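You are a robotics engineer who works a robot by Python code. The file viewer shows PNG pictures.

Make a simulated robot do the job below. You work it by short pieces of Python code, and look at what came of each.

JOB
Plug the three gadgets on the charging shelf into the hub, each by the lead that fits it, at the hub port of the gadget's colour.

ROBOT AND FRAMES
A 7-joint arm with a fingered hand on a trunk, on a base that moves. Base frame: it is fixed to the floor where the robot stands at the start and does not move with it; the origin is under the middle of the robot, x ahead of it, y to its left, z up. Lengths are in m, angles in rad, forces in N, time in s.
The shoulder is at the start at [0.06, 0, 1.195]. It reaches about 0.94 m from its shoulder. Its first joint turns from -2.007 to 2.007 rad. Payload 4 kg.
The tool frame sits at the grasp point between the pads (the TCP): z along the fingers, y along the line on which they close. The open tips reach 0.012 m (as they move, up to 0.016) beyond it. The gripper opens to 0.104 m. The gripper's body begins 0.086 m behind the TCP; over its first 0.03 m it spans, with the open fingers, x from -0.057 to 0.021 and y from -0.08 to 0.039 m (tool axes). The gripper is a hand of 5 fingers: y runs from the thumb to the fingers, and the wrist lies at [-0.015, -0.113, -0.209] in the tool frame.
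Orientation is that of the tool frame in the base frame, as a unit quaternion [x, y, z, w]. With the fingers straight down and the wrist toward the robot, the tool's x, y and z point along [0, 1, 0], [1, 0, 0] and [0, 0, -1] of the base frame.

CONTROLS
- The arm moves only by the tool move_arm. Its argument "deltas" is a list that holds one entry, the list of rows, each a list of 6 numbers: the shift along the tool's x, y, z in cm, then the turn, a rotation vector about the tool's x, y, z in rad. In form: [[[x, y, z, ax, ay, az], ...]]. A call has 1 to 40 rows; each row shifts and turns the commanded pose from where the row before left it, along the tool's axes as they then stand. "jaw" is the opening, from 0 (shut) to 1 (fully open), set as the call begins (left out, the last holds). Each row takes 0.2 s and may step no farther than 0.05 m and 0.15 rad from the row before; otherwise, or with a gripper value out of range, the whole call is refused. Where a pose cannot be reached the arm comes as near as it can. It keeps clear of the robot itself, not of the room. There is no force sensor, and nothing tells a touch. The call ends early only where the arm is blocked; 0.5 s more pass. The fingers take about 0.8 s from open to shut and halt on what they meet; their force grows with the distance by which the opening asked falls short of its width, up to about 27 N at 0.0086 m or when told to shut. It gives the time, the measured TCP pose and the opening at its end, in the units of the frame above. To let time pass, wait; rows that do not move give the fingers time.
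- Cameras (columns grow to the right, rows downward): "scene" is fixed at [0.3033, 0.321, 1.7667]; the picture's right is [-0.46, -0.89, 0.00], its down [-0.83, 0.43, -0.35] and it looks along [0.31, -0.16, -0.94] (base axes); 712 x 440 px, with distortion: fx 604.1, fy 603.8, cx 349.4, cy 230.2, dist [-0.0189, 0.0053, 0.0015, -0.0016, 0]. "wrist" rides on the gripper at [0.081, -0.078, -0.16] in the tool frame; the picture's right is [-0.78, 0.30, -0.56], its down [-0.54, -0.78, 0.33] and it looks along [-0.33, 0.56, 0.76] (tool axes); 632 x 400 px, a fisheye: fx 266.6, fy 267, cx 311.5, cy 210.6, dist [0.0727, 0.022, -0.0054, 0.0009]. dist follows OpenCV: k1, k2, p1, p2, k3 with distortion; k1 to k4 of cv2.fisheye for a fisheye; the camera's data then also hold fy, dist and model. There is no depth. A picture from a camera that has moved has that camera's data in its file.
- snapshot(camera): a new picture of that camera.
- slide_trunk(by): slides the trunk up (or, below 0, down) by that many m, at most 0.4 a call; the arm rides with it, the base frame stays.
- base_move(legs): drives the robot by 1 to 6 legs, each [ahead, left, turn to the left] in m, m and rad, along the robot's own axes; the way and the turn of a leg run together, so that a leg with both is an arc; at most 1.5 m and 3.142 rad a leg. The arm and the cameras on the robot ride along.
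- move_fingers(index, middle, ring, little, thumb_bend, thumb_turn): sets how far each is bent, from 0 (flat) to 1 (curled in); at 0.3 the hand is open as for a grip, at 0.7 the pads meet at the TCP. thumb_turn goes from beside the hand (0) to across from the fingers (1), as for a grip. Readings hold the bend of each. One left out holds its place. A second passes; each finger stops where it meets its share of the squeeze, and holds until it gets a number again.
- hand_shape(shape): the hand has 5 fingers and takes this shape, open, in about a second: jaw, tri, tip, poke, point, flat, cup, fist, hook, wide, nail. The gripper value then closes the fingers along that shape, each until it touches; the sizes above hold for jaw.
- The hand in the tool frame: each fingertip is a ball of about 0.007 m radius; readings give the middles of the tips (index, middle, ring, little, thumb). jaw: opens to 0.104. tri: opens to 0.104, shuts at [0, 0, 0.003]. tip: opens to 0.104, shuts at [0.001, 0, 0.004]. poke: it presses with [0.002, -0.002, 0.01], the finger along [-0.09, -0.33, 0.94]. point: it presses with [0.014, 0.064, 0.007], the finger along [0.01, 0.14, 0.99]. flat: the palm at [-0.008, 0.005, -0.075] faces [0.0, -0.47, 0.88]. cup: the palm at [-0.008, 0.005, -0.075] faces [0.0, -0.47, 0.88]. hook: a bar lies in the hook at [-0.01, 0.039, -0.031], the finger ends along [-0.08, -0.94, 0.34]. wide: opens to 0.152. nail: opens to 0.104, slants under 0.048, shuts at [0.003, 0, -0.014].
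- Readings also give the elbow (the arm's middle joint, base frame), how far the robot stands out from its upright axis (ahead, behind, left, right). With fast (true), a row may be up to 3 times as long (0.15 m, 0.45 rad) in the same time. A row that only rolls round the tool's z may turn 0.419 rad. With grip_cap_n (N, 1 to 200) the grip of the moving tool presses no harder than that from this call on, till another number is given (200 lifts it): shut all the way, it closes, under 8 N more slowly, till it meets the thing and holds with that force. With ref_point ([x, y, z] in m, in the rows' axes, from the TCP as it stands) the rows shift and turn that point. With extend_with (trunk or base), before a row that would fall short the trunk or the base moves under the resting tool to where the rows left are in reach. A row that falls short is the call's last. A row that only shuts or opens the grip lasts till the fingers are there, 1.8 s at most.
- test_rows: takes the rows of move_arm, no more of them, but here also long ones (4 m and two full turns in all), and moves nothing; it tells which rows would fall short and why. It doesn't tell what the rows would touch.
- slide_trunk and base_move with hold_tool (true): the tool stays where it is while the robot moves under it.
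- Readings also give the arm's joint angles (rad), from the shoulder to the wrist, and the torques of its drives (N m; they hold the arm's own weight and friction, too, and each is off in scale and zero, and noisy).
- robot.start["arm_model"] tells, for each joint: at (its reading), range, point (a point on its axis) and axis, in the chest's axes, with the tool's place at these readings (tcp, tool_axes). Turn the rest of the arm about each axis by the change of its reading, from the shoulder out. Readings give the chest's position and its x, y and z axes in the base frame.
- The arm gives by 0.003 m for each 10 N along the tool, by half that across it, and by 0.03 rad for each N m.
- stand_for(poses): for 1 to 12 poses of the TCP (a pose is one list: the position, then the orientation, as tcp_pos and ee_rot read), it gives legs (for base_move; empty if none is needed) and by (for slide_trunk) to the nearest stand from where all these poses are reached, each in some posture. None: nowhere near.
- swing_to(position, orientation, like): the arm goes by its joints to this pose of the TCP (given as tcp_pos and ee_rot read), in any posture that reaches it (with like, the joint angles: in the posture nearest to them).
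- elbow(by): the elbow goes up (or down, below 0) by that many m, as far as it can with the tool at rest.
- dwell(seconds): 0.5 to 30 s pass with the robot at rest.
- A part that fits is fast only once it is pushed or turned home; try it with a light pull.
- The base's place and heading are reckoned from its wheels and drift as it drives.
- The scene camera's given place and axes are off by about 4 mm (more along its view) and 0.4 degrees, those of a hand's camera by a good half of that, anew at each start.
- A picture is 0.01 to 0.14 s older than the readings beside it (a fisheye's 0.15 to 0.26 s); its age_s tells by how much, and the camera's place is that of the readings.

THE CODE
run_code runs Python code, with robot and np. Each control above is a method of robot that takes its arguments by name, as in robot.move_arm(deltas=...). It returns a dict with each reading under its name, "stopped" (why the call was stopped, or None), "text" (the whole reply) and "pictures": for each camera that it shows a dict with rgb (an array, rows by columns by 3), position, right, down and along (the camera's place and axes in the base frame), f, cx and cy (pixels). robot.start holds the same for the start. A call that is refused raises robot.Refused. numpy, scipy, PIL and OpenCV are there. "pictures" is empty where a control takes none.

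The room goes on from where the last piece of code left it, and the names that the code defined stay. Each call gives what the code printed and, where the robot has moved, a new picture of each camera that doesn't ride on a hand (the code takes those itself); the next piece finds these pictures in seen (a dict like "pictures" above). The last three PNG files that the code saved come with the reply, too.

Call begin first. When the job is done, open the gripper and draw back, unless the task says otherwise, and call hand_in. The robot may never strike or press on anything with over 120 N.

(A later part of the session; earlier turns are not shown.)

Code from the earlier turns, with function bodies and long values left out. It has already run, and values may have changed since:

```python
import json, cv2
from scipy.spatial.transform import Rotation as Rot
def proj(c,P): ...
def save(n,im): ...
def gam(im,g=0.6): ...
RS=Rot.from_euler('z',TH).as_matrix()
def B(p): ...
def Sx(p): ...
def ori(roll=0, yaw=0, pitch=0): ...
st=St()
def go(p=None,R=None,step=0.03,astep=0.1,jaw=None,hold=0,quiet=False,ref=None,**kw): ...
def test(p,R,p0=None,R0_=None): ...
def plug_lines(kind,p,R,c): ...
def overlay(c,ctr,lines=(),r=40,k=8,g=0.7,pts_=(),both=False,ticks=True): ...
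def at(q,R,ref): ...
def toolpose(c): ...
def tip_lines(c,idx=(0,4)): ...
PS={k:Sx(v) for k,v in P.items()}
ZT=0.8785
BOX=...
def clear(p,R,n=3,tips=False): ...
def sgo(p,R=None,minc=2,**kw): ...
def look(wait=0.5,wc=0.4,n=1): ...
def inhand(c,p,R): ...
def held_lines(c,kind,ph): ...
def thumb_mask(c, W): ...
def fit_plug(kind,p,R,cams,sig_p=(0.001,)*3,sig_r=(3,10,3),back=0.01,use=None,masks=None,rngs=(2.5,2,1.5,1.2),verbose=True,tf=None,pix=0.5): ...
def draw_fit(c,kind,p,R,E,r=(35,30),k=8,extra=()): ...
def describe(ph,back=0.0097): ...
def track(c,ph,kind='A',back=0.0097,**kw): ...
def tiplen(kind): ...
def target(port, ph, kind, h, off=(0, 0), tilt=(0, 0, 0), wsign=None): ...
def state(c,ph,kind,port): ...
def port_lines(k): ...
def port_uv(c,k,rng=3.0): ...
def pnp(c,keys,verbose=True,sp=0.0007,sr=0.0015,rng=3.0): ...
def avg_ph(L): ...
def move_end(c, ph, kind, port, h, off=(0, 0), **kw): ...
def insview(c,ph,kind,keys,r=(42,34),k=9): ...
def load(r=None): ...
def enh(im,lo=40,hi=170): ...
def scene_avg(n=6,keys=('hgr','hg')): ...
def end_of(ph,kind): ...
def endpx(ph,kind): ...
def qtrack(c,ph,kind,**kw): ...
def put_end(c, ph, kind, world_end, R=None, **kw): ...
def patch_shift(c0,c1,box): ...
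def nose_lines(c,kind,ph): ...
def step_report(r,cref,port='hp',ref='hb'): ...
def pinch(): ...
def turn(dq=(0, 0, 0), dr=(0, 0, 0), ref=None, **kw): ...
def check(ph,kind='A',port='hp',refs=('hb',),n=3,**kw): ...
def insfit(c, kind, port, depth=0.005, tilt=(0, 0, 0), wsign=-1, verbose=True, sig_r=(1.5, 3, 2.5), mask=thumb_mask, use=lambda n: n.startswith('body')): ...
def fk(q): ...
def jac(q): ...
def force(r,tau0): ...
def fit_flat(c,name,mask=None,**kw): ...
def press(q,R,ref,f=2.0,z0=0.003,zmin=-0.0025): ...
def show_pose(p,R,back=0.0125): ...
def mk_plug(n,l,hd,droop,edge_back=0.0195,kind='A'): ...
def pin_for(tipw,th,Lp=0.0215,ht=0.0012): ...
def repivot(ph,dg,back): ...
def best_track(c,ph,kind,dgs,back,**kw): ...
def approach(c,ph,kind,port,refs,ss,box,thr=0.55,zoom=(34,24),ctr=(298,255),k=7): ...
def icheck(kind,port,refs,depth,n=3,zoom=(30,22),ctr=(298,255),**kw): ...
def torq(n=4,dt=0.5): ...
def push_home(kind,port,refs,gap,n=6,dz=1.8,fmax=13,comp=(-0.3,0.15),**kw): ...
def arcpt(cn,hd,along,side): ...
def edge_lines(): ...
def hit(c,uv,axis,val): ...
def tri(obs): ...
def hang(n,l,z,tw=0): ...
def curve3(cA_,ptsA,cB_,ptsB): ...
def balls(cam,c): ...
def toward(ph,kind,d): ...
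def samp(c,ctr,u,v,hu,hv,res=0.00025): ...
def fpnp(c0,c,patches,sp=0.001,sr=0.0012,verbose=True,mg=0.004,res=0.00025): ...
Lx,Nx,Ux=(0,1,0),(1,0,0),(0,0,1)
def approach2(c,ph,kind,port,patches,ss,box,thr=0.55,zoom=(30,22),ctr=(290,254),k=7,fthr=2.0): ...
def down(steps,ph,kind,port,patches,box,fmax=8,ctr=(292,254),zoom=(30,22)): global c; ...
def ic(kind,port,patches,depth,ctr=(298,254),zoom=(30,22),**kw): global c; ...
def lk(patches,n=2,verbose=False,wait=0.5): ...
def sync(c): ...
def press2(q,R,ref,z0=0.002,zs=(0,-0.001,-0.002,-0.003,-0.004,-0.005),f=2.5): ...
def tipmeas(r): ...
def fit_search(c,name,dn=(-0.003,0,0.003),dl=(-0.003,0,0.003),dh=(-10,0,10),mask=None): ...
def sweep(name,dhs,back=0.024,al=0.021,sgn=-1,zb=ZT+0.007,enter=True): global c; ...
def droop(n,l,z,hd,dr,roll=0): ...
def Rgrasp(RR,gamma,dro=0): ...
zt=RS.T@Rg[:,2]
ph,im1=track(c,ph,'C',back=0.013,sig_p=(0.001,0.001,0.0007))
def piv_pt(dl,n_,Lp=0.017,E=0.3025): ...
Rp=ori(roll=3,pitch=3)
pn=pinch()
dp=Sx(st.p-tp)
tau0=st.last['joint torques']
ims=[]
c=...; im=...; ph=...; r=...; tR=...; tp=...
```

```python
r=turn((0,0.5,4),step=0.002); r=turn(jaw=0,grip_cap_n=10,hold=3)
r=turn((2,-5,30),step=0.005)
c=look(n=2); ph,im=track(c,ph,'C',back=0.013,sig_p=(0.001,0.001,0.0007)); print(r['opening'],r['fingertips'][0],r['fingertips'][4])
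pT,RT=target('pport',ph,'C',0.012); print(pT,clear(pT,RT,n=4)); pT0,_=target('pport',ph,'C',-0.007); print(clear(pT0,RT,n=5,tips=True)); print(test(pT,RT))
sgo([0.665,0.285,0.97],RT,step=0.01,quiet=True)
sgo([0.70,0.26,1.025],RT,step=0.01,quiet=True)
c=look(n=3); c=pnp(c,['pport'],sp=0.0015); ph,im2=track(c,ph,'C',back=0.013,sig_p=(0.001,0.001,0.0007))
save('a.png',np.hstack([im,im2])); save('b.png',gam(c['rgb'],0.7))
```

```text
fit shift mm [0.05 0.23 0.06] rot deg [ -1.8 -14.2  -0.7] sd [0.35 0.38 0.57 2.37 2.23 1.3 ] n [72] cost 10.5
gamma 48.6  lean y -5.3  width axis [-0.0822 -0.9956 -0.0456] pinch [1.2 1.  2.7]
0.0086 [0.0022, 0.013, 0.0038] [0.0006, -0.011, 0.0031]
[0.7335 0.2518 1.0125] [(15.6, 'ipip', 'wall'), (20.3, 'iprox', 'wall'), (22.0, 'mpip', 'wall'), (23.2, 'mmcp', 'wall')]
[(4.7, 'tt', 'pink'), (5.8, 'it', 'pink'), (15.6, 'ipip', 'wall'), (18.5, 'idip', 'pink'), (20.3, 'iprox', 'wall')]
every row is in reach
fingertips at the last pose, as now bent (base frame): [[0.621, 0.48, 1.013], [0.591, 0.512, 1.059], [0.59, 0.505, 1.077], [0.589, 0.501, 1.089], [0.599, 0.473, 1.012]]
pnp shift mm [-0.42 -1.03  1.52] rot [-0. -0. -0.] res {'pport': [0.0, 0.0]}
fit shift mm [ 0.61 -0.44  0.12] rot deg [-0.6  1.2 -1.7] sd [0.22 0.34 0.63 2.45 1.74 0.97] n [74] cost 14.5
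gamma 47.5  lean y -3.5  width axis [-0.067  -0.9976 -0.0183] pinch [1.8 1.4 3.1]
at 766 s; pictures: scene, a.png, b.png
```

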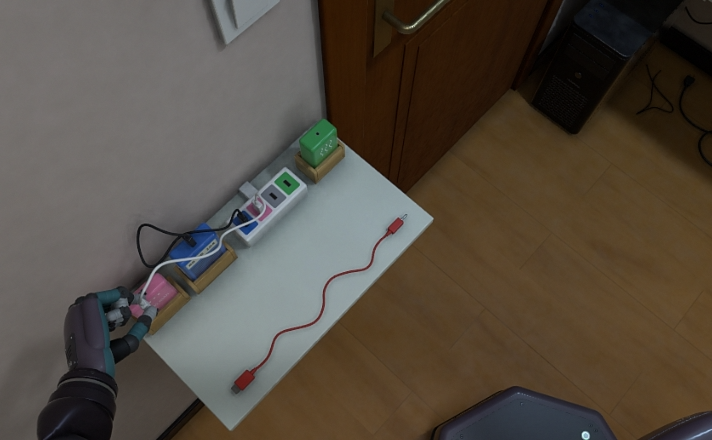

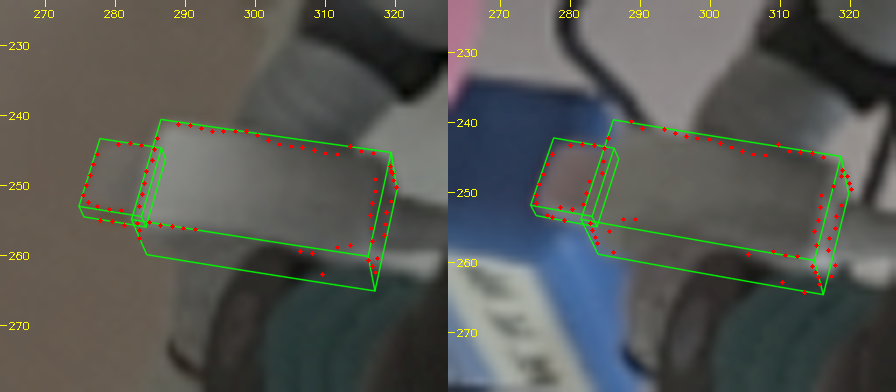

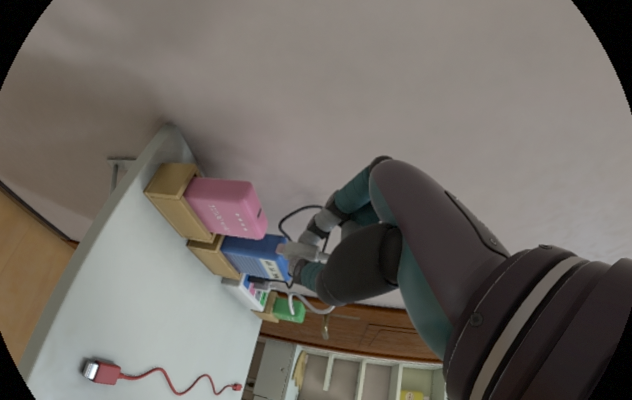

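```python
pT,RT=target('pport',ph,'C',0.014)
put_end(c,ph,'C',PS['pport']+[0,0.002,0.014],R=RT,step=0.006,quiet=True)
r=turn((0,0,-6),step=0.003); tau0=r['joint torques']
c=look(n=5,wc=0.3); c=pnp(c,['pport'],sp=0.0015); ph,im=track(c,ph,'C',back=0.013,sig_p=(0.001,0.001,0.0007)); state(c,ph,'C','pport'); c0=c
print(r['opening'],r['fingertips'][0],r['fingertips'][4])
s=scene_avg(6); tp,tR=toolpose(c); L=plug_lines('C',tp+tR@ph[0],tR@ph[1],s)
save('a.png',overlay(s,B(PS['pport']+[0,0,0.02]),L+balls(s,c)+port_lines('pport'),r=(18,18),k=18,g=0.7,both=True))
save('b.png',overlay(c,(285,250),port_lines('pport')+held_lines(c,'C',ph),r=(40,26),k=8,g=0.6,both=True))
save('c.png',overlay(c,(240,240),port_lines('pport'),r=(100,70),k=5,g=0.6))
```

```text
pnp shift mm [-0.33 -0.71  1.32] rot [-0.  0. -0.] res {'pport': [0.0, 0.0]}
fit shift mm [-0.26  0.21  0.01] rot deg [-0.8  2.8  1.3] sd [0.23 0.32 0.62 2.42 1.65 1.02] n [69] cost 10.8
gamma 44.6  lean y -4.8  width axis [-0.094  -0.9953 -0.0239] pinch [1.6 1.2 2.9]
end rel port mm [0.93 2.03 8.15] axis tilt n,l deg [-1.3 -2.9] twist 0.8
0.0077 [0.0011, 0.0116, 0.0033] [0.0004, -0.0094, 0.0028]
scene offset px [0.05 0.05]
at 770 s; pictures: scene, a.png, b.png, c.png
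```

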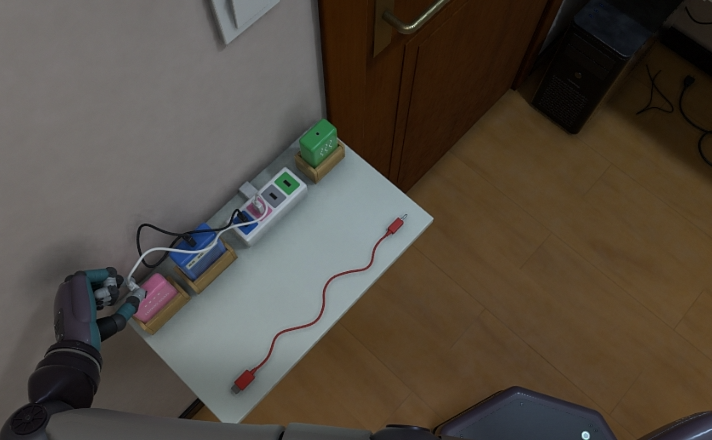

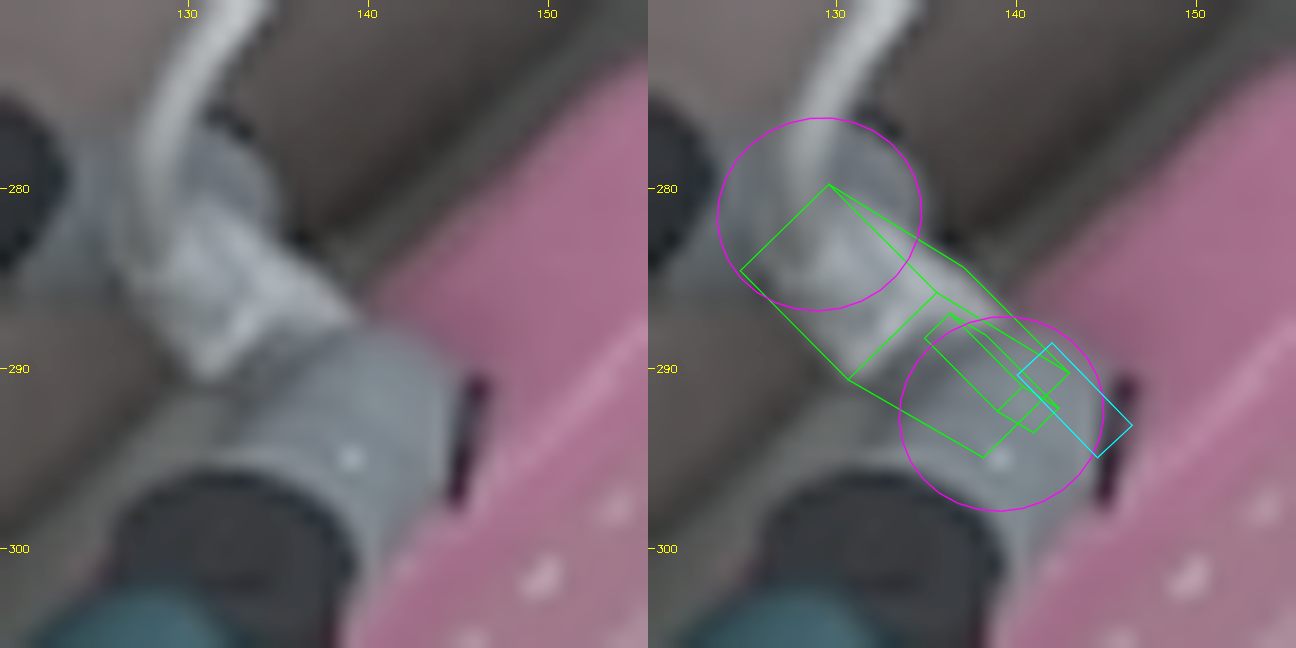

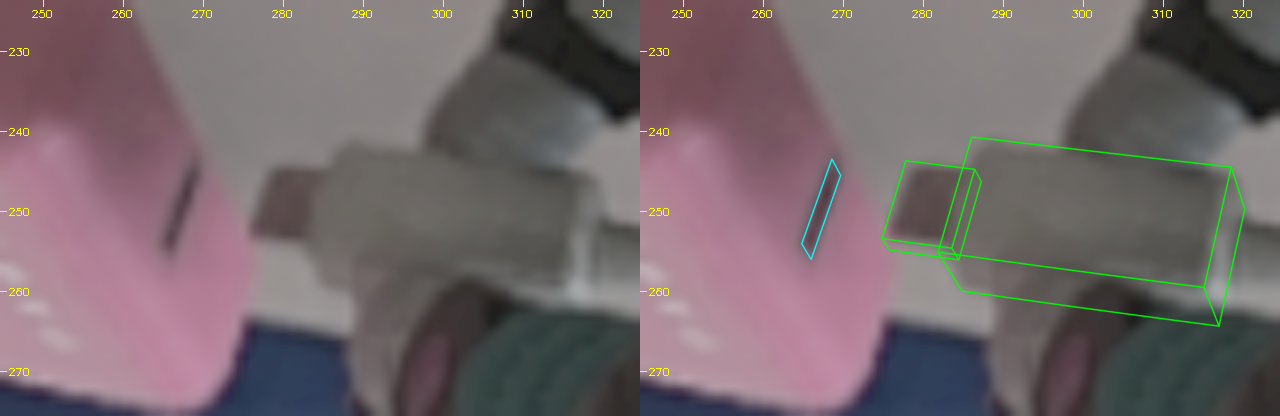

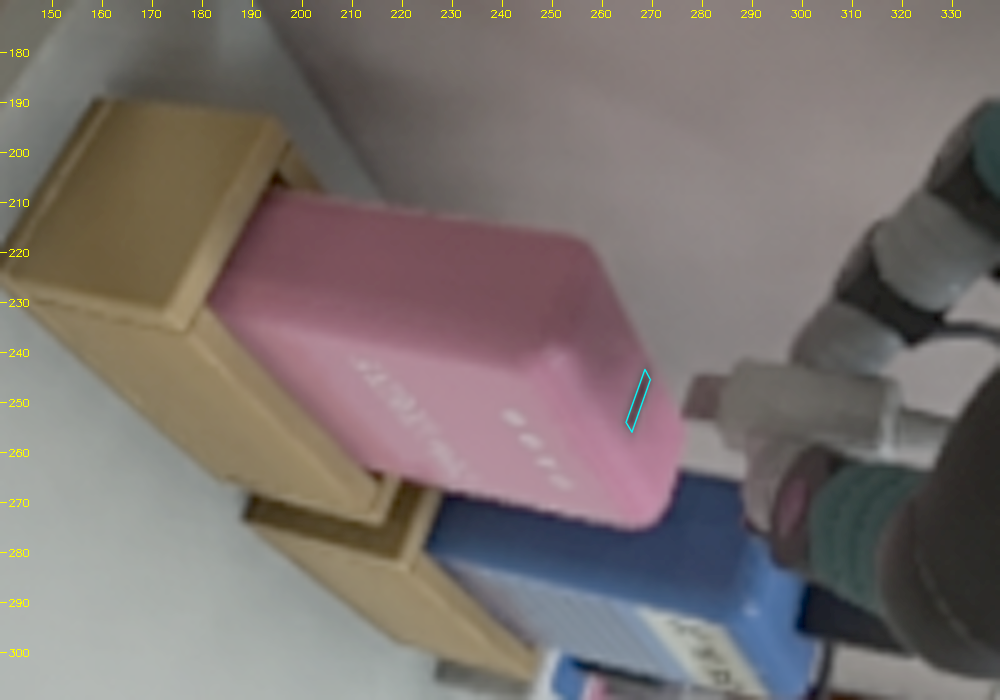

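```python
im=np.clip(samp(c0,(0.7235,0.2505,0.95),(0,-1,0),(0,0,-1),0.05,0.04,0.0001),0,255).astype(np.uint8); save('a.png',gam(im,0.7))
```

```text
at 770 s; pictures: a.png
```

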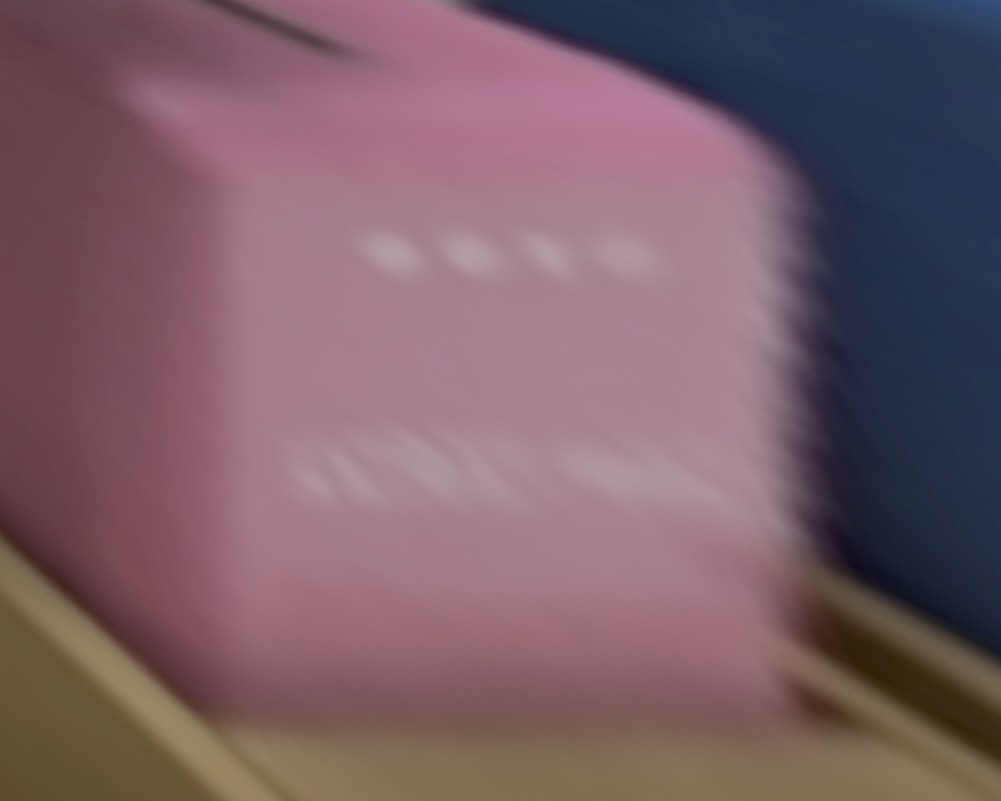

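```python
PP=[((0.7235,0.2495,0.9645),Lx,Ux,0.019,0.005),((0.743,0.279,0.974),Nx,Ux,0.007,0.007),((0.718,0.289,0.918),Nx,Ux,0.008,0.008)]
def lk(patches,n=2,verbose=False,wait=0.5):
    c=look(wait=wait,n=n,wc=0.2); c1=fpnp(c0,c,patches,verbose=False,sp=0.003,mg=0.007,res=0.0004); return fpnp(c0,c1,patches,verbose=verbose,sp=0.001,sr=0.0005,mg=0.005)
def tr(c,ph,kind,back=0.013,**kw):
    kw.setdefault('sig_p',(0.0007,0.0007,0.0004)); kw.setdefault('sig_r',(2,3,2))
    ph=fit_plug(kind,*ph,[c],tf=[toolpose(c)],masks=[thumb_mask],back=back,verbose=False,**kw)[0]; describe(ph,back); return ph
_,RT=target('pport',ph,'C',0.0); RT=Rot.from_matrix([RT,st.R]).mean([0.7,0.3]).as_matrix()
put_end(c,ph,'C',PS['pport']+[0,0,0.005],R=RT,step=0.002,quiet=True)
c=lk(PP,n=4,verbose=True); print('port px resid',port_uv(c,'pport',2)[0]-proj(c,B(PS['pport']))); ph=tr(c,ph,'C'); e=state(c,ph,'C','pport')
r=turn((-e[0]*1000,-e[1]*1000,2.5-e[2]*1000)); tau0=r['joint torques']
c=lk(PP,n=4,verbose=True); print('port px resid',port_uv(c,'pport',1.5)[0]-proj(c,B(PS['pport']))); ph=tr(c,ph,'C'); e=state(c,ph,'C','pport')
s=scene_avg(6); tp,tR=toolpose(c); L=plug_lines('C',tp+tR@ph[0],tR@ph[1],s)
save('a.png',overlay(s,B(PS['pport']+[0,0,0.02]),L+balls(s,c)+port_lines('pport'),r=(16,16),k=18,g=0.7,both=True))
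save('b.png',overlay(c,(281,250),port_lines('pport')+held_lines(c,'C',ph),r=(18,14),k=18,g=0.6,both=True))
```

```text
fpnp shift [ 0.03 -0.08 -0.03] res [([-0.1, -0.1], 0.96), ([0.1, 0.3], 0.99), ([-0.1, -0.2], 0.99)]
port px resid [ 0.2 -0.1]
gamma 44.8  lean y -4.9  width axis [-0.0991 -0.9949 -0.0207] pinch [1.5 1.2 2.8]
end rel port mm [-1.88 -0.37  6.03] axis tilt n,l deg [-0.4 -0.6] twist 0.7
fpnp shift [-0.05  0.03  0.12] res [([-0.2, -0.2], 0.97), ([0.3, 0.3], 0.99), ([-0.1, -0.1], 1.0)]
port px resid [0.3 0. ]
gamma 48.4  lean y -4.2  width axis [-0.0913 -0.9958 -0.0071] pinch [2.2 1.3 3.3]
end rel port mm [0.56 1.49 1.95] axis tilt n,l deg [0.4 3. ] twist 0.9
scene offset px [0.05 0.05]
at 774 s; pictures: scene, a.png, b.png
```

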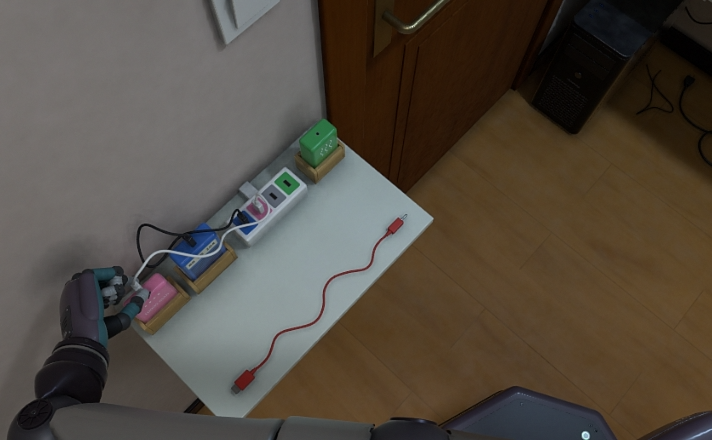

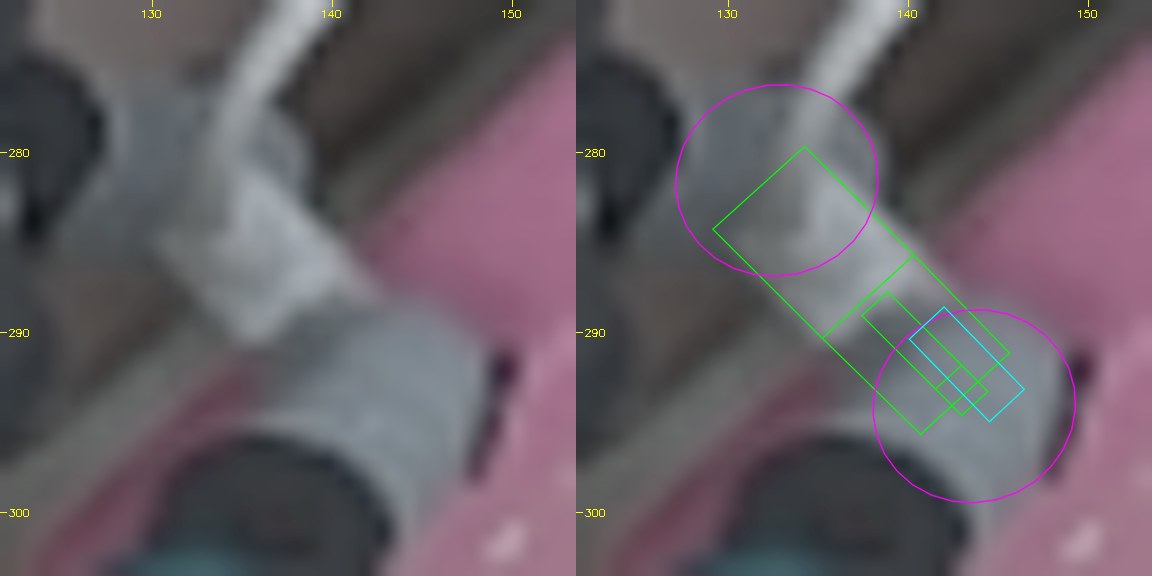

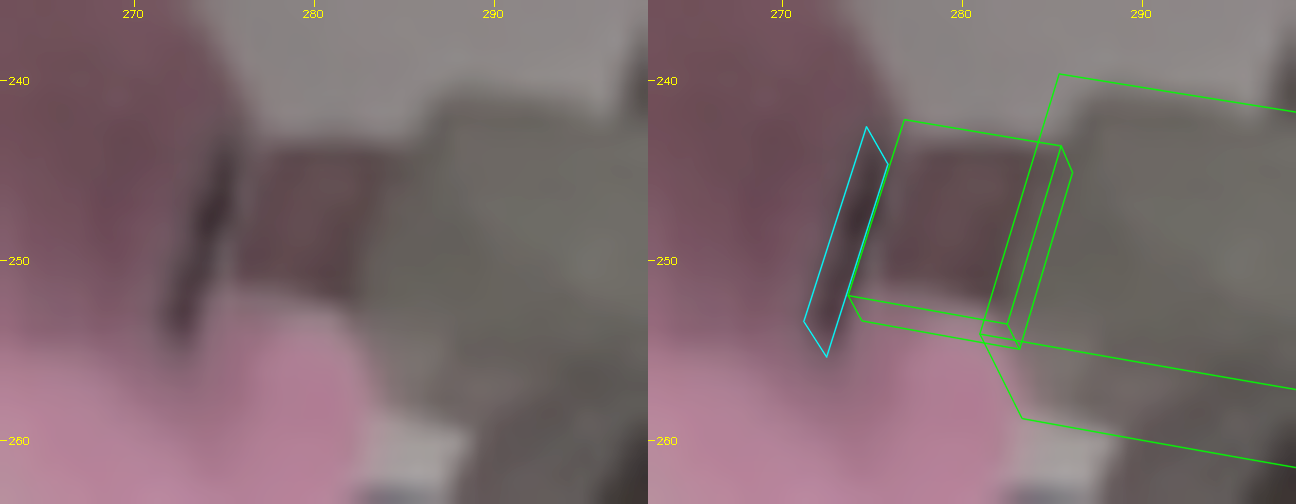

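```python
def mk_smask(c):
    tp,tR=toolpose(c); t=c['tips'][4]; S=[(tp+tR@t,0.0085),(tp+tR@(t+np.array([0,-0.007,-0.008])),0.009),(tp+tR@c['tips'][0],0.0065)]
    def mask(cam,W):
        hid=np.zeros(len(W),bool); d=W-cam['position']; L=np.linalg.norm(d,axis=1); d=d/L[:,None]
        for ctr,r in S:
            v=ctr-cam['position']; al=d@v; hid|=(np.linalg.norm(v-al[:,None]*d,axis=1)<r)&(al<L+0.002)
        return hid
    return mask
def tr2(c,s,ph,kind,back=0.013,dgs=(-3,0,3)):
    tf=toolpose(c); res=[]
    for dg in dgs:
        p_,E=fit_plug(kind,*repivot(ph,dg,back),[c,s],tf=[tf,tf],masks=[thumb_mask,mk_smask(c)],back=back,verbose=False,sig_p=(0.001,0.001,0.001),sig_r=(2,4,2),rngs=(2,1.5,1.2))
        sc_=[sum(e[4]*np.exp(-((proj(cc,tf[0]+tf[1]@(p_[0]+p_[1]@e[1]))-e[2])@e[3])**2/0.5) for e in EE) for cc,EE in zip((c,s),E)]
        print(np.round(sc_,1),end=' '); describe(p_,back); res.append((sum(sc_),p_,E))
    _,p_,E=max(res,key=lambda x:x[0]); P,R=tf[0]+tf[1]@p_[0],tf[1]@p_[1]
    return p_,draw_fit(c,kind,P,R,E[0],r=(30,24),k=9),draw_fit(s,kind,P,R,E[1],r=(15,12),k=18)
ph2,i1,i2=tr2(c,s,ph,'C',dgs=(-6,-3,0)); state(c,ph2,'C','pport'); save('a.png',np.hstack([i1,i2]))
```

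```text
[42.7 39.3] gamma 47.6  lean y -3.6  width axis [-0.0813 -0.9967 -0.0033] pinch [2.  1.4 3.7]
[42.6 39.3] gamma 47.8  lean y -3.6  width axis [-0.0824 -0.9966 -0.0035] pinch [2.  1.4 3.7]
[42.6 39.9] gamma 49.2  lean y -4.0  width axis [-0.1055 -0.9943  0.0155] pinch [2.2 1.2 3.3]
end rel port mm [0.59 1.72 1.93] axis tilt n,l deg [0.6 3.8] twist 2.4
at 774 s; pictures: a.png
```

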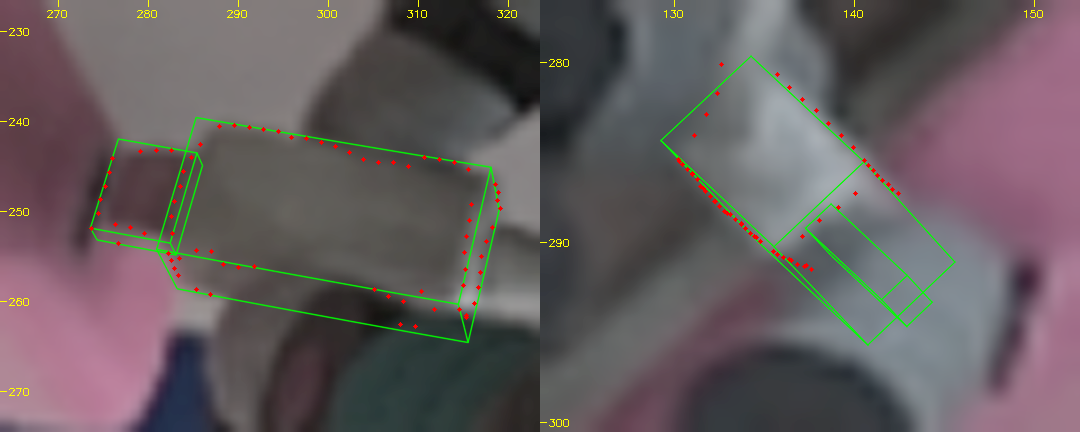

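```python
ph=(0.5*(ph[0]+ph2[0]),Rot.from_matrix([ph[1],ph2[1]]).mean().as_matrix())
r=turn((-0.6,-1.2,0),(-2,0,-1),ref=end_of(ph,'C')); 
c=lk(PP,n=3); e=state(c,ph,'C','pport'); cref=c; tau0=r['joint torques']
def down(steps,ph,kind,port,patches,box,fmax=8,ctr=(292,254),zoom=(30,22),k=7):
    global c
    ims=[]
    for d in steps:
        r=turn(d); c=lk(patches,n=3); state(c,ph,kind,port); F=force(r,tau0)[0]; tp,tR=toolpose(c)
        print('   shift',patch_shift(cref,c,box),'F',F,'balls',[np.round((Sx(tp+tR@t)-PS[port])*1000,1).tolist() for t in c['tips'][[0,4]]])
        ims.append(overlay(c,ctr,port_lines(port),r=zoom,k=k,g=0.6))
        if F[2]>fmax: break
    save('a.png',np.hstack(ims[-3:]))
down([(-e[0]*1000,0.3-e[1]*1000,-1.3),(0,0,-1.2),(0,0,-1.2)],ph,'C','pport',PP,(286,318,243,256),fmax=2.2,ctr=(282,250),zoom=(16,14),k=14)
```

```text
end rel port mm [0.08 0.98 1.6 ] axis tilt n,l deg [0.7 1.3] twist 0.7
end rel port mm [ 0.01 -0.15  0.24] axis tilt n,l deg [0.7 1.3] twist 0.6
   shift (array([0.125, 0.25 ]), 0.93) F [-0.5  0.4  0.9] balls [[10.0, -1.9, 21.9], [-11.5, -1.3, 21.0]]
end rel port mm [ 0.31 -0.28 -0.66] axis tilt n,l deg [0.8 1.3] twist 0.6
   shift (array([1. , 0.5]), 0.86) F [-0.4  0.8  1.8] balls [[10.2, -2.0, 21.0], [-11.3, -1.4, 20.1]]
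end rel port mm [-0.72 -0.5  -1.18] axis tilt n,l deg [0.8 1.2] twist 0.6
   shift (array([0.375, 0.875]), 0.84) F [0.1 0.4 2.2] balls [[9.2, -2.3, 20.5], [-12.3, -1.6, 19.6]]
at 780 s; pictures: scene, a.png
```

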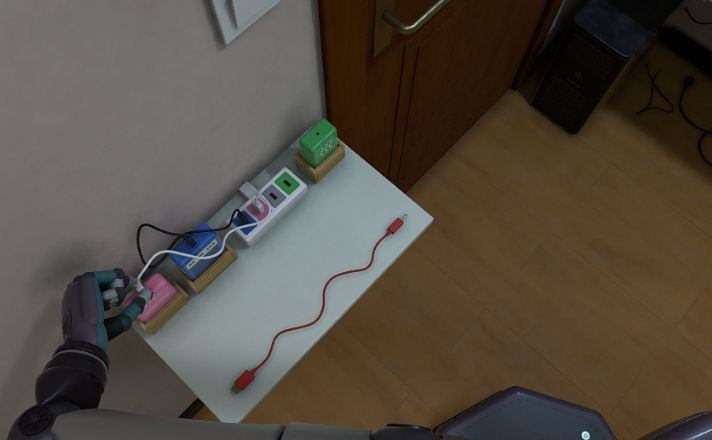

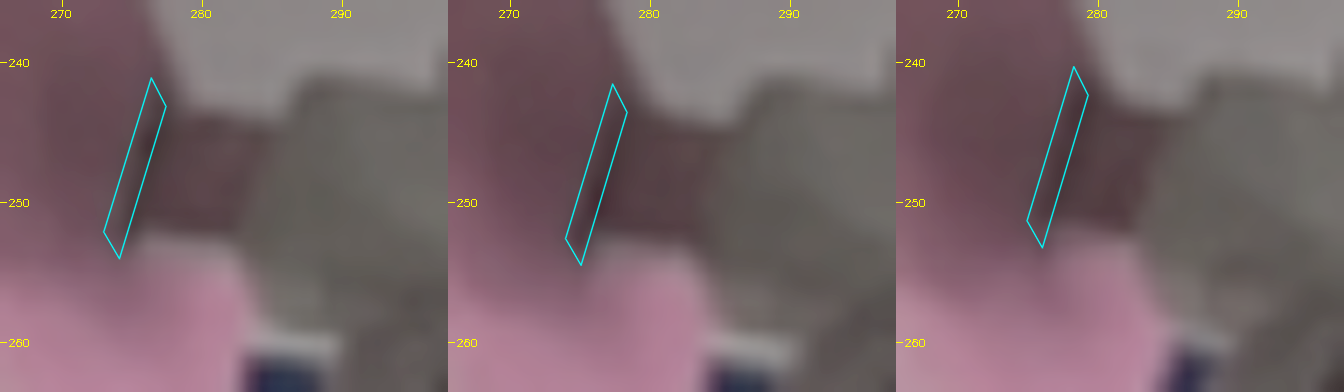

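```python
gap,im0=ic('C','pport',PP,0.0012,sig_r=(2,3,2.5),ctr=(296,250))
turn((0.3,0.2,-1.3)); gap,im=ic('C','pport',PP,0.007-gap+0.0008,sig_r=(2,3,2.5),ctr=(296,250))
save('a.png',np.vstack([im0,im]))
```

```text
gap mm 6.70 depth 0.30 tilt n,l [3.5 1.4] twist 0.7 score 36.5
   balls [[9.1, -2.2, 20.4], [-12.4, -1.5, 19.5]] tool-cmd [-2.2 -0.9  4.9] F [0.1 0.4 2.2]
gap mm 6.11 depth 0.89 tilt n,l [3.3 0.4] twist 0.4 score 36.1
   balls [[9.6, -2.3, 19.2], [-13.0, -1.1, 18.4]] tool-cmd [-2.  -1.2  5.1] F [-0.4 -0.2  4.8]
at 782 s; pictures: scene, a.png
```

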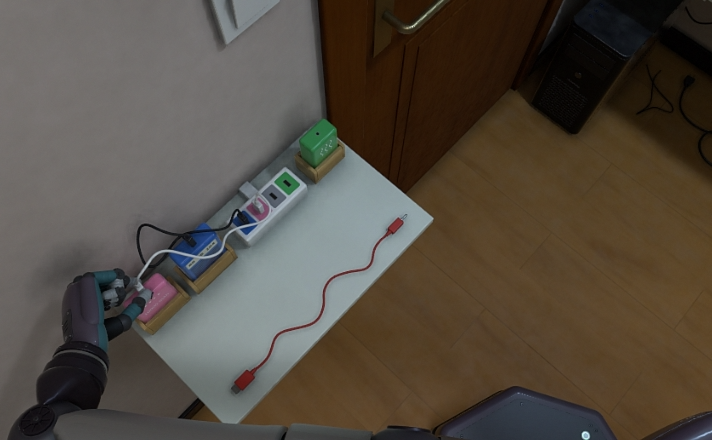

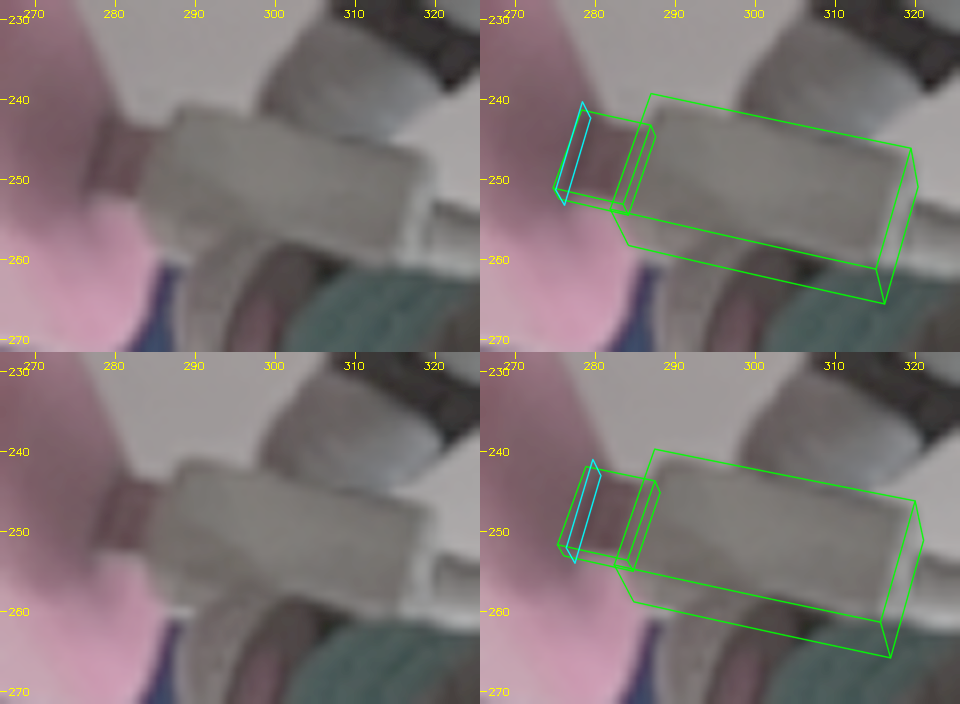

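```python
r=turn((0,0,5),step=0.002); r=turn((0.6,1.5,0.5)); r=turn((0,0,-1)); tau0=r['joint torques']
c=lk(PP,n=4,verbose=True); ph=tr(c,ph,'C'); e=state(c,ph,'C','pport'); cref=c; tp,tR=toolpose(c); print([np.round((Sx(tp+tR@t)-PS['pport'])*1000,1).tolist() for t in c['tips'][[0,4]]],c['tips'][[0,4]])
s=scene_avg(6); ph2,i1,i2=tr2(c,s,ph,'C',dgs=(-4,0)); state(c,ph2,'C','pport'); save('a.png',np.hstack([i1,i2]))
save('b.png',overlay(c,(281,250),port_lines('pport')+held_lines(c,'C',ph),r=(18,14),k=18,g=0.6,both=True))
```

```text
fpnp shift [ 0.03 -0.1  -0.04] res [([-0.5, -0.2], 0.96), ([0.7, 0.4], 0.97), ([-0.1, -0.1], 0.99)]
gamma 48.9  lean y -3.5  width axis [-0.0939 -0.9955  0.0154] pinch [2.  1.  3.3]
end rel port mm [-0.03  0.45  1.33] axis tilt n,l deg [1.4 1.3] twist 1.0
[[9.9, -1.2, 22.8], [-12.7, 0.5, 21.6]] [[ 0.0011  0.0116  0.0033]
 [ 0.0009 -0.0111  0.0025]]
scene offset px [0.05 0.05]
[42.9 34.3] gamma 47.9  lean y -2.8  width axis [-0.0853 -0.9961  0.0218] pinch [1.9 1.1 3.6]
[42.6 34.2] gamma 48.1  lean y -2.8  width axis [-0.0859 -0.9961  0.0218] pinch [1.9 1.1 3.6]
end rel port mm [ 0.28 -0.21  1.19] axis tilt n,l deg [2.  0.4] twist 0.9
at 784 s; pictures: scene, a.png, b.png
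```

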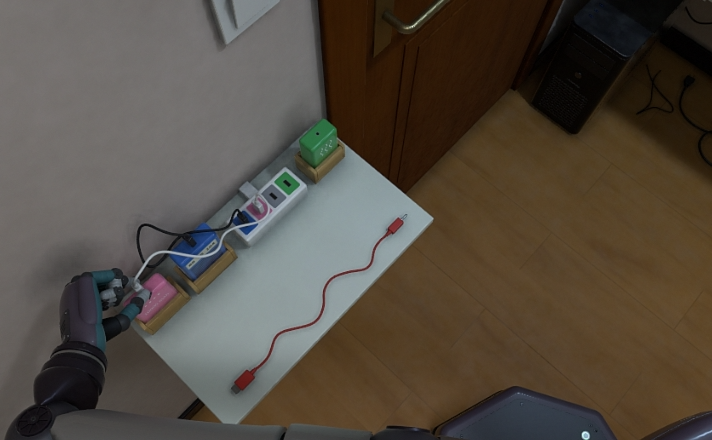

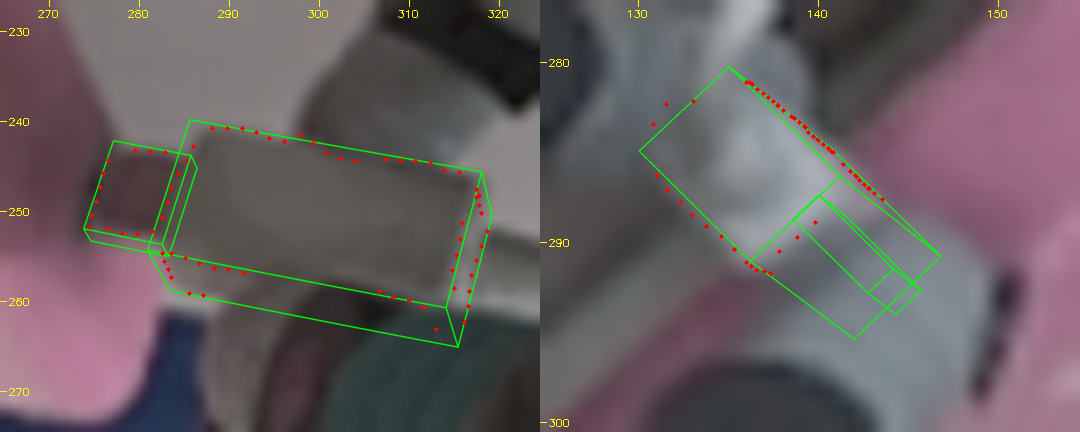

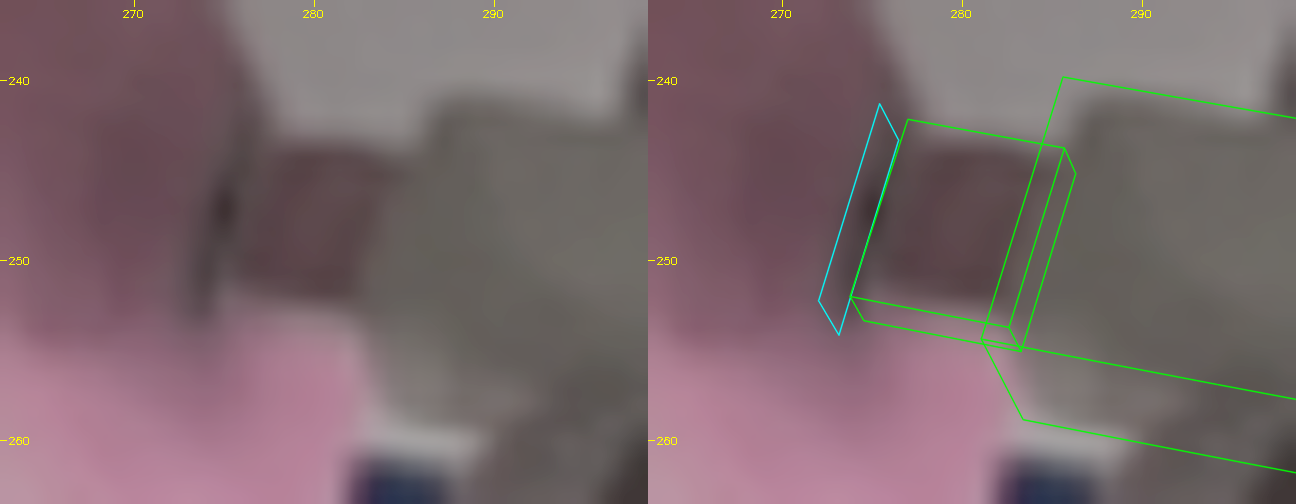

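```python
ims=[]; gap=0.007
for d in [(0,0.2,-1.6),(0,0,-1.3),(0,0,-1.3)]:
    turn(d); gap,im=ic('C','pport',PP,0.007-gap+0.0008,sig_r=(2,3,2.5),ctr=(296,250)); ims.append(im)
    if force(st.last,tau0)[0][2]>2.6: break
save('a.png',np.vstack([ims[0],ims[-1]]))
```

```text
gap mm 7.45 depth -0.45 tilt n,l [ 1.2 -0.1] twist 0.6 score 36.3
   balls [[10.2, -1.4, 21.4], [-12.4, 0.4, 20.2]] tool-cmd [-2.  -2.   4.3] F [-0.3 -0.3  0.9]
gap mm 6.52 depth 0.48 tilt n,l [2.9 0.6] twist 0.4 score 38.1
   balls [[9.2, -1.2, 20.4], [-14.0, -0.5, 19.4]] tool-cmd [-3.  -1.9  4.6] F [ 1.1 -0.1  1.7]
gap mm 5.96 depth 1.04 tilt n,l [2.7 0.4] twist 0.9 score 35.4
   balls [[9.2, -0.9, 19.7], [-12.0, 0.0, 18.7]] tool-cmd [-3.  -1.5  5.2] F [ 1.  -0.4  3.1]
at 788 s; pictures: scene, a.png
```

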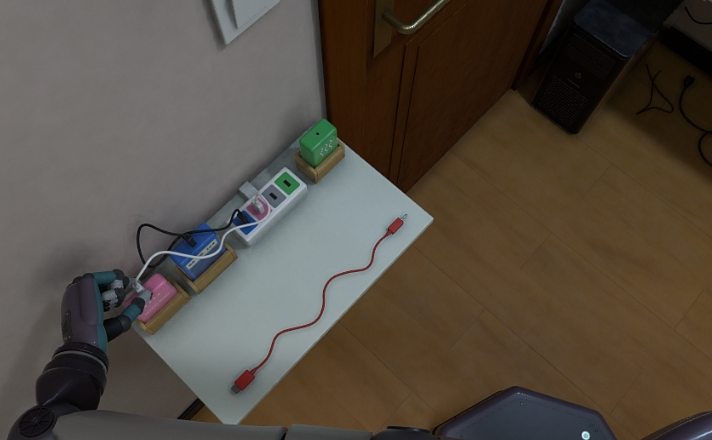

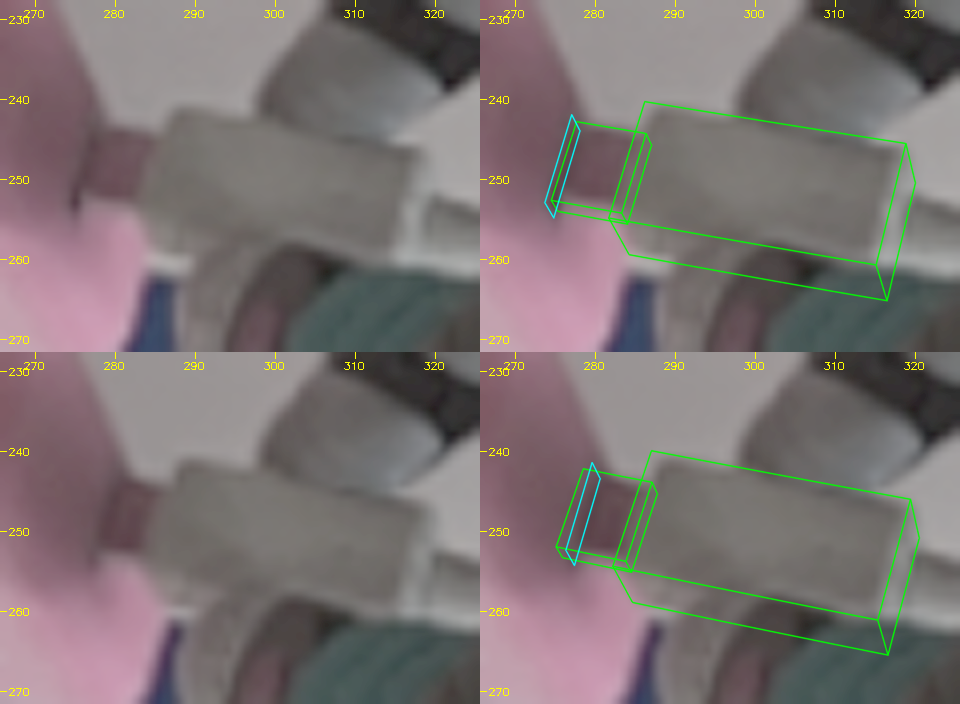

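```python
ims=[]
for d in [(1.3,0,-0.5),(0.2,0,-1.4),(0,0,-1.4),(0,0,-1.4)]:
    turn(d); gap,im=ic('C','pport',PP,0.007-gap+0.0006,sig_r=(2,3,2.5),ctr=(296,250)); ims.append(im)
    if force(st.last,tau0)[0][2]>7: break
save('a.png',np.vstack([ims[0],ims[-1]]))
```

```text
gap mm 5.97 depth 1.03 tilt n,l [2.3 0. ] twist 0.7 score 36.4
   balls [[10.0, -1.7, 19.2], [-12.5, -0.8, 18.1]] tool-cmd [-3.5 -2.3  5.2] F [-0.2 -0.1  3.7]
gap mm 6.06 depth 0.94 tilt n,l [1.4 1. ] twist 0.5 score 34.7
   balls [[10.4, -2.0, 18.8], [-11.2, -0.8, 18.2]] tool-cmd [-3.4 -2.6  6.2] F [-0.4  0.1  4.3]
gap mm 6.01 depth 0.99 tilt n,l [1.6 0.7] twist 0.2 score 35.8
   balls [[10.3, -1.7, 18.3], [-12.3, -2.2, 17.7]] tool-cmd [-3.4 -2.3  7.1] F [-0.2  0.2  5.4]
gap mm 4.84 depth 2.16 tilt n,l [3.  0.7] twist 0.5 score 39.3
   balls [[9.6, -2.1, 16.8], [-13.0, -2.6, 16.2]] tool-cmd [-4.1 -2.8  7. ] F [ 1.1 -0.6  5.9]
at 793 s; pictures: scene, a.png
```

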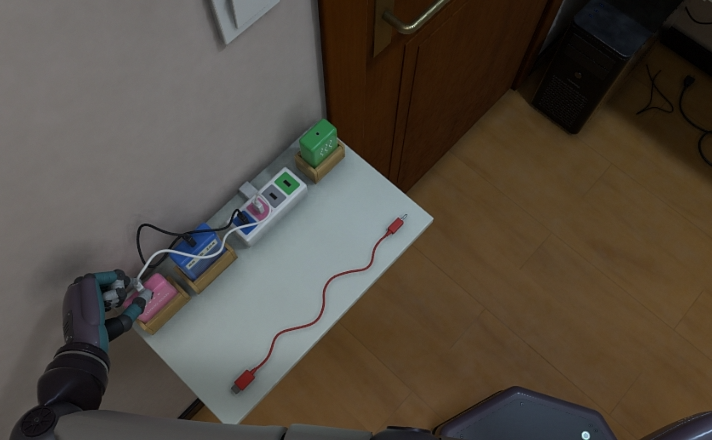

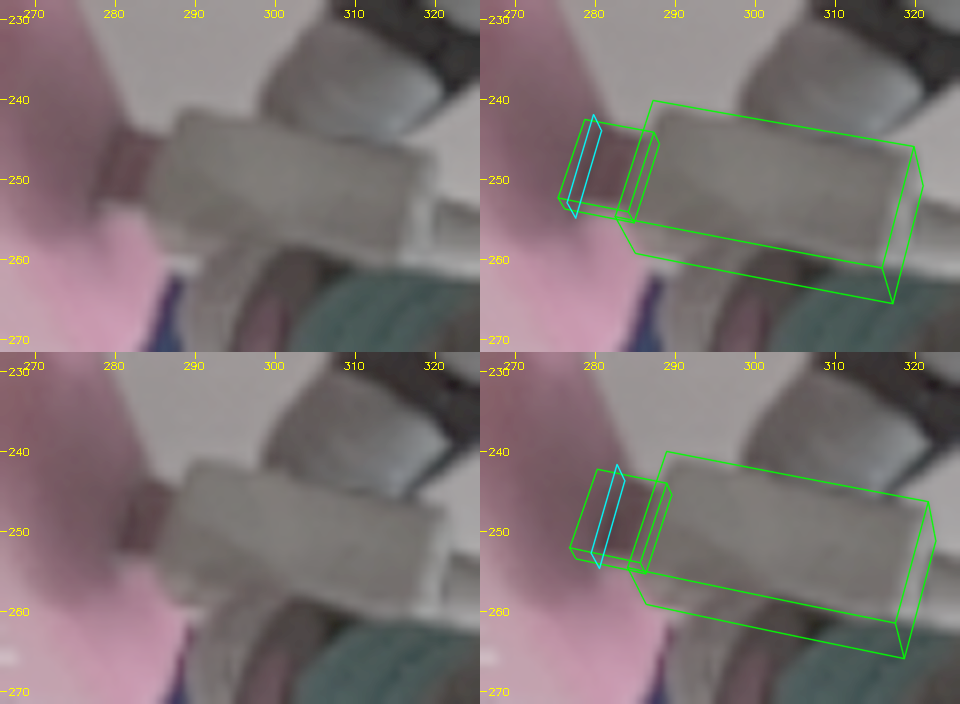

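```python
r=turn(jaw=0,grip_cap_n=14,hold=2); ims=[]
def mid_rel(port): 
    tp,tR=toolpose(c); return (Sx(tp+tR@c['tips'][[0,4]].mean(0))-PS[port])*1000
for i in range(7):
    m_=mid_rel('pport'); d=(np.clip(0.7*(-0.5-m_[0]),-1,1),np.clip(0.7*(-1.0-m_[1]),-1,1),-1.4)
    turn(d); gap,im=ic('C','pport',PP,min(0.007-gap+0.0006,0.0066),sig_r=(2,3,2.5),ctr=(298,250)); ims.append(im)
    if force(st.last,tau0)[0][2]>12.5: break
save('a.png',np.vstack([ims[len(ims)//2-1],ims[-1]]))
```

```text
gap mm 4.15 depth 2.85 tilt n,l [-0.8 -1.2] twist 1.3 score 28.7
   balls [[11.4, -2.7, 16.2], [-10.8, -1.7, 16.0]] tool-cmd [-4.2 -2.7  7.6] F [ 0.5 -0.1  6. ]
gap mm 3.95 depth 3.05 tilt n,l [-0.3 -0. ] twist 1.1 score 31.4
   balls [[11.1, -2.9, 15.7], [-10.7, -0.8, 15.3]] tool-cmd [-4.  -3.7  8.5] F [ 1.1 -0.5  7.6]
gap mm 3.71 depth 3.29 tilt n,l [-0.4  0.6] twist 1.1 score 30.9
   balls [[10.8, -2.5, 15.5], [-11.2, -0.9, 14.8]] tool-cmd [-3.8 -3.9  9.7] F [ 0.9 -0.9  9.7]
gap mm 1.18 depth 5.82 tilt n,l [0.5 2. ] twist 0.9 score 23.8
   balls [[9.9, -2.0, 12.0], [-12.1, 0.4, 11.7]] tool-cmd [-4.6 -3.5  8.8] F [ 0.3 -1.4  8.8]
gap mm 0.07 depth 6.93 tilt n,l [-0.6 -0.2] twist 0.6 score 24.7
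   balls [[10.5, -1.4, 12.3], [-11.1, 1.1, 10.8]] tool-cmd [-4.6 -3.4  9.7] F [-0.3 -1.9  9.8]
gap mm 0.40 depth 6.60 tilt n,l [0.1 0.1] twist 1.2 score 23.4
   balls [[10.7, -1.9, 11.7], [-11.6, 0.3, 11.0]] tool-cmd [-4.3 -3.3 10.5] F [-0.3 -1.3 11.7]
gap mm 0.11 depth 6.89 tilt n,l [0.3 0.4] twist 0.9 score 27.9
   balls [[10.4, -1.7, 11.6], [-12.0, 0.5, 10.8]] tool-cmd [-4.6 -3.  11.7] F [ 0.2 -1.3 13. ]
at 802 s; pictures: scene, a.png
```

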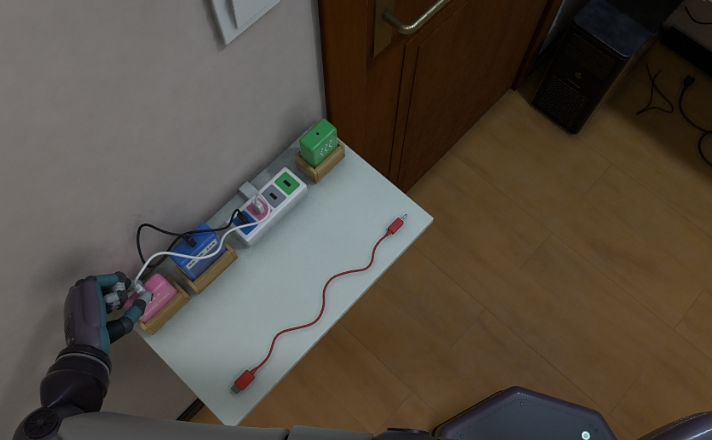

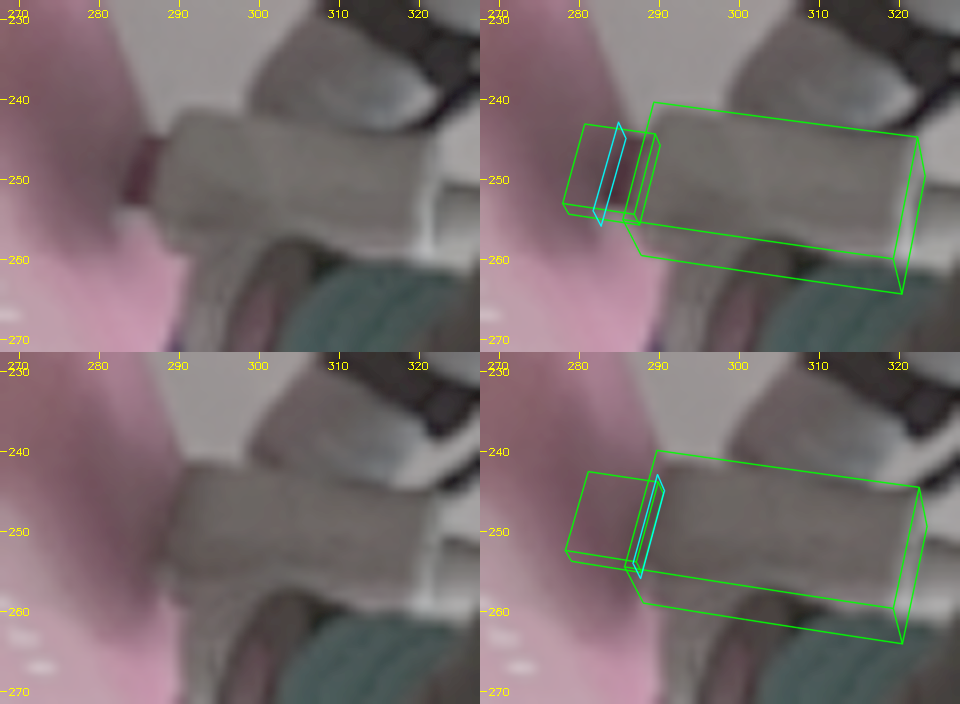

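```python
r=turn((-2.3,-1.5,9.0),step=0.0015); gap,im0=ic('C','pport',PP,0.0066,sig_r=(2,3,2.5),ctr=(298,250))
r=turn((0,0,2.3)); gap,im0=ic('C','pport',PP,0.0066,sig_r=(2,3,2.5),ctr=(298,250))
r=turn((0,0,-1.5)); r=turn(jaw=0.24,hold=4)
zt=RS.T@st.R[:,2]; go(Sx(st.p)-0.012*zt+[0,0.004,0],step=0.004,quiet=True)
gap,im=ic('C','pport',PP,0.0066,sig_r=(2,3,2.5),ctr=(290,250))
save('a.png',np.vstack([im0,im]))
go(Sx(st.p)+[-0.005,0.025,0.012],step=0.006,quiet=True)
BOX['cplug']=(0.728,0.741,0.245,0.256,0.978,1.016)
sgo(Sx(st.p)+[-0.08,0.02,0.0],step=0.012,quiet=True); c=look(); save('b.png',gam(c['rgb'],0.7))
```

```text
gap mm 1.24 depth 5.76 tilt n,l [3.7 1.7] twist 0.9 score 19.9
   balls [[7.4, -0.1, 14.8], [-15.2, 2.2, 14.0]] tool-cmd [-4.4 -0.6  6.1] F [2.1 0.3 3. ]
gap mm 1.42 depth 5.58 tilt n,l [2.4 2.4] twist 0.3 score 23.1
   balls [[7.9, 3.9, 12.1], [-14.8, 2.2, 14.3]] tool-cmd [-3.5 -1.3  6.4] F [ 2.1 -2.1  3.1]
gap mm -0.03 depth 7.03 tilt n,l [ 0.  -1.5] twist 0.3 score 49.0
   balls [[14.2, 5.2, 19.8], [-26.1, 8.4, 16.9]] tool-cmd [-5.1 -7.2  1.3] F [ 0.8 -0.4 -0.4]
at 814 s; pictures: scene, a.png, b.png
```

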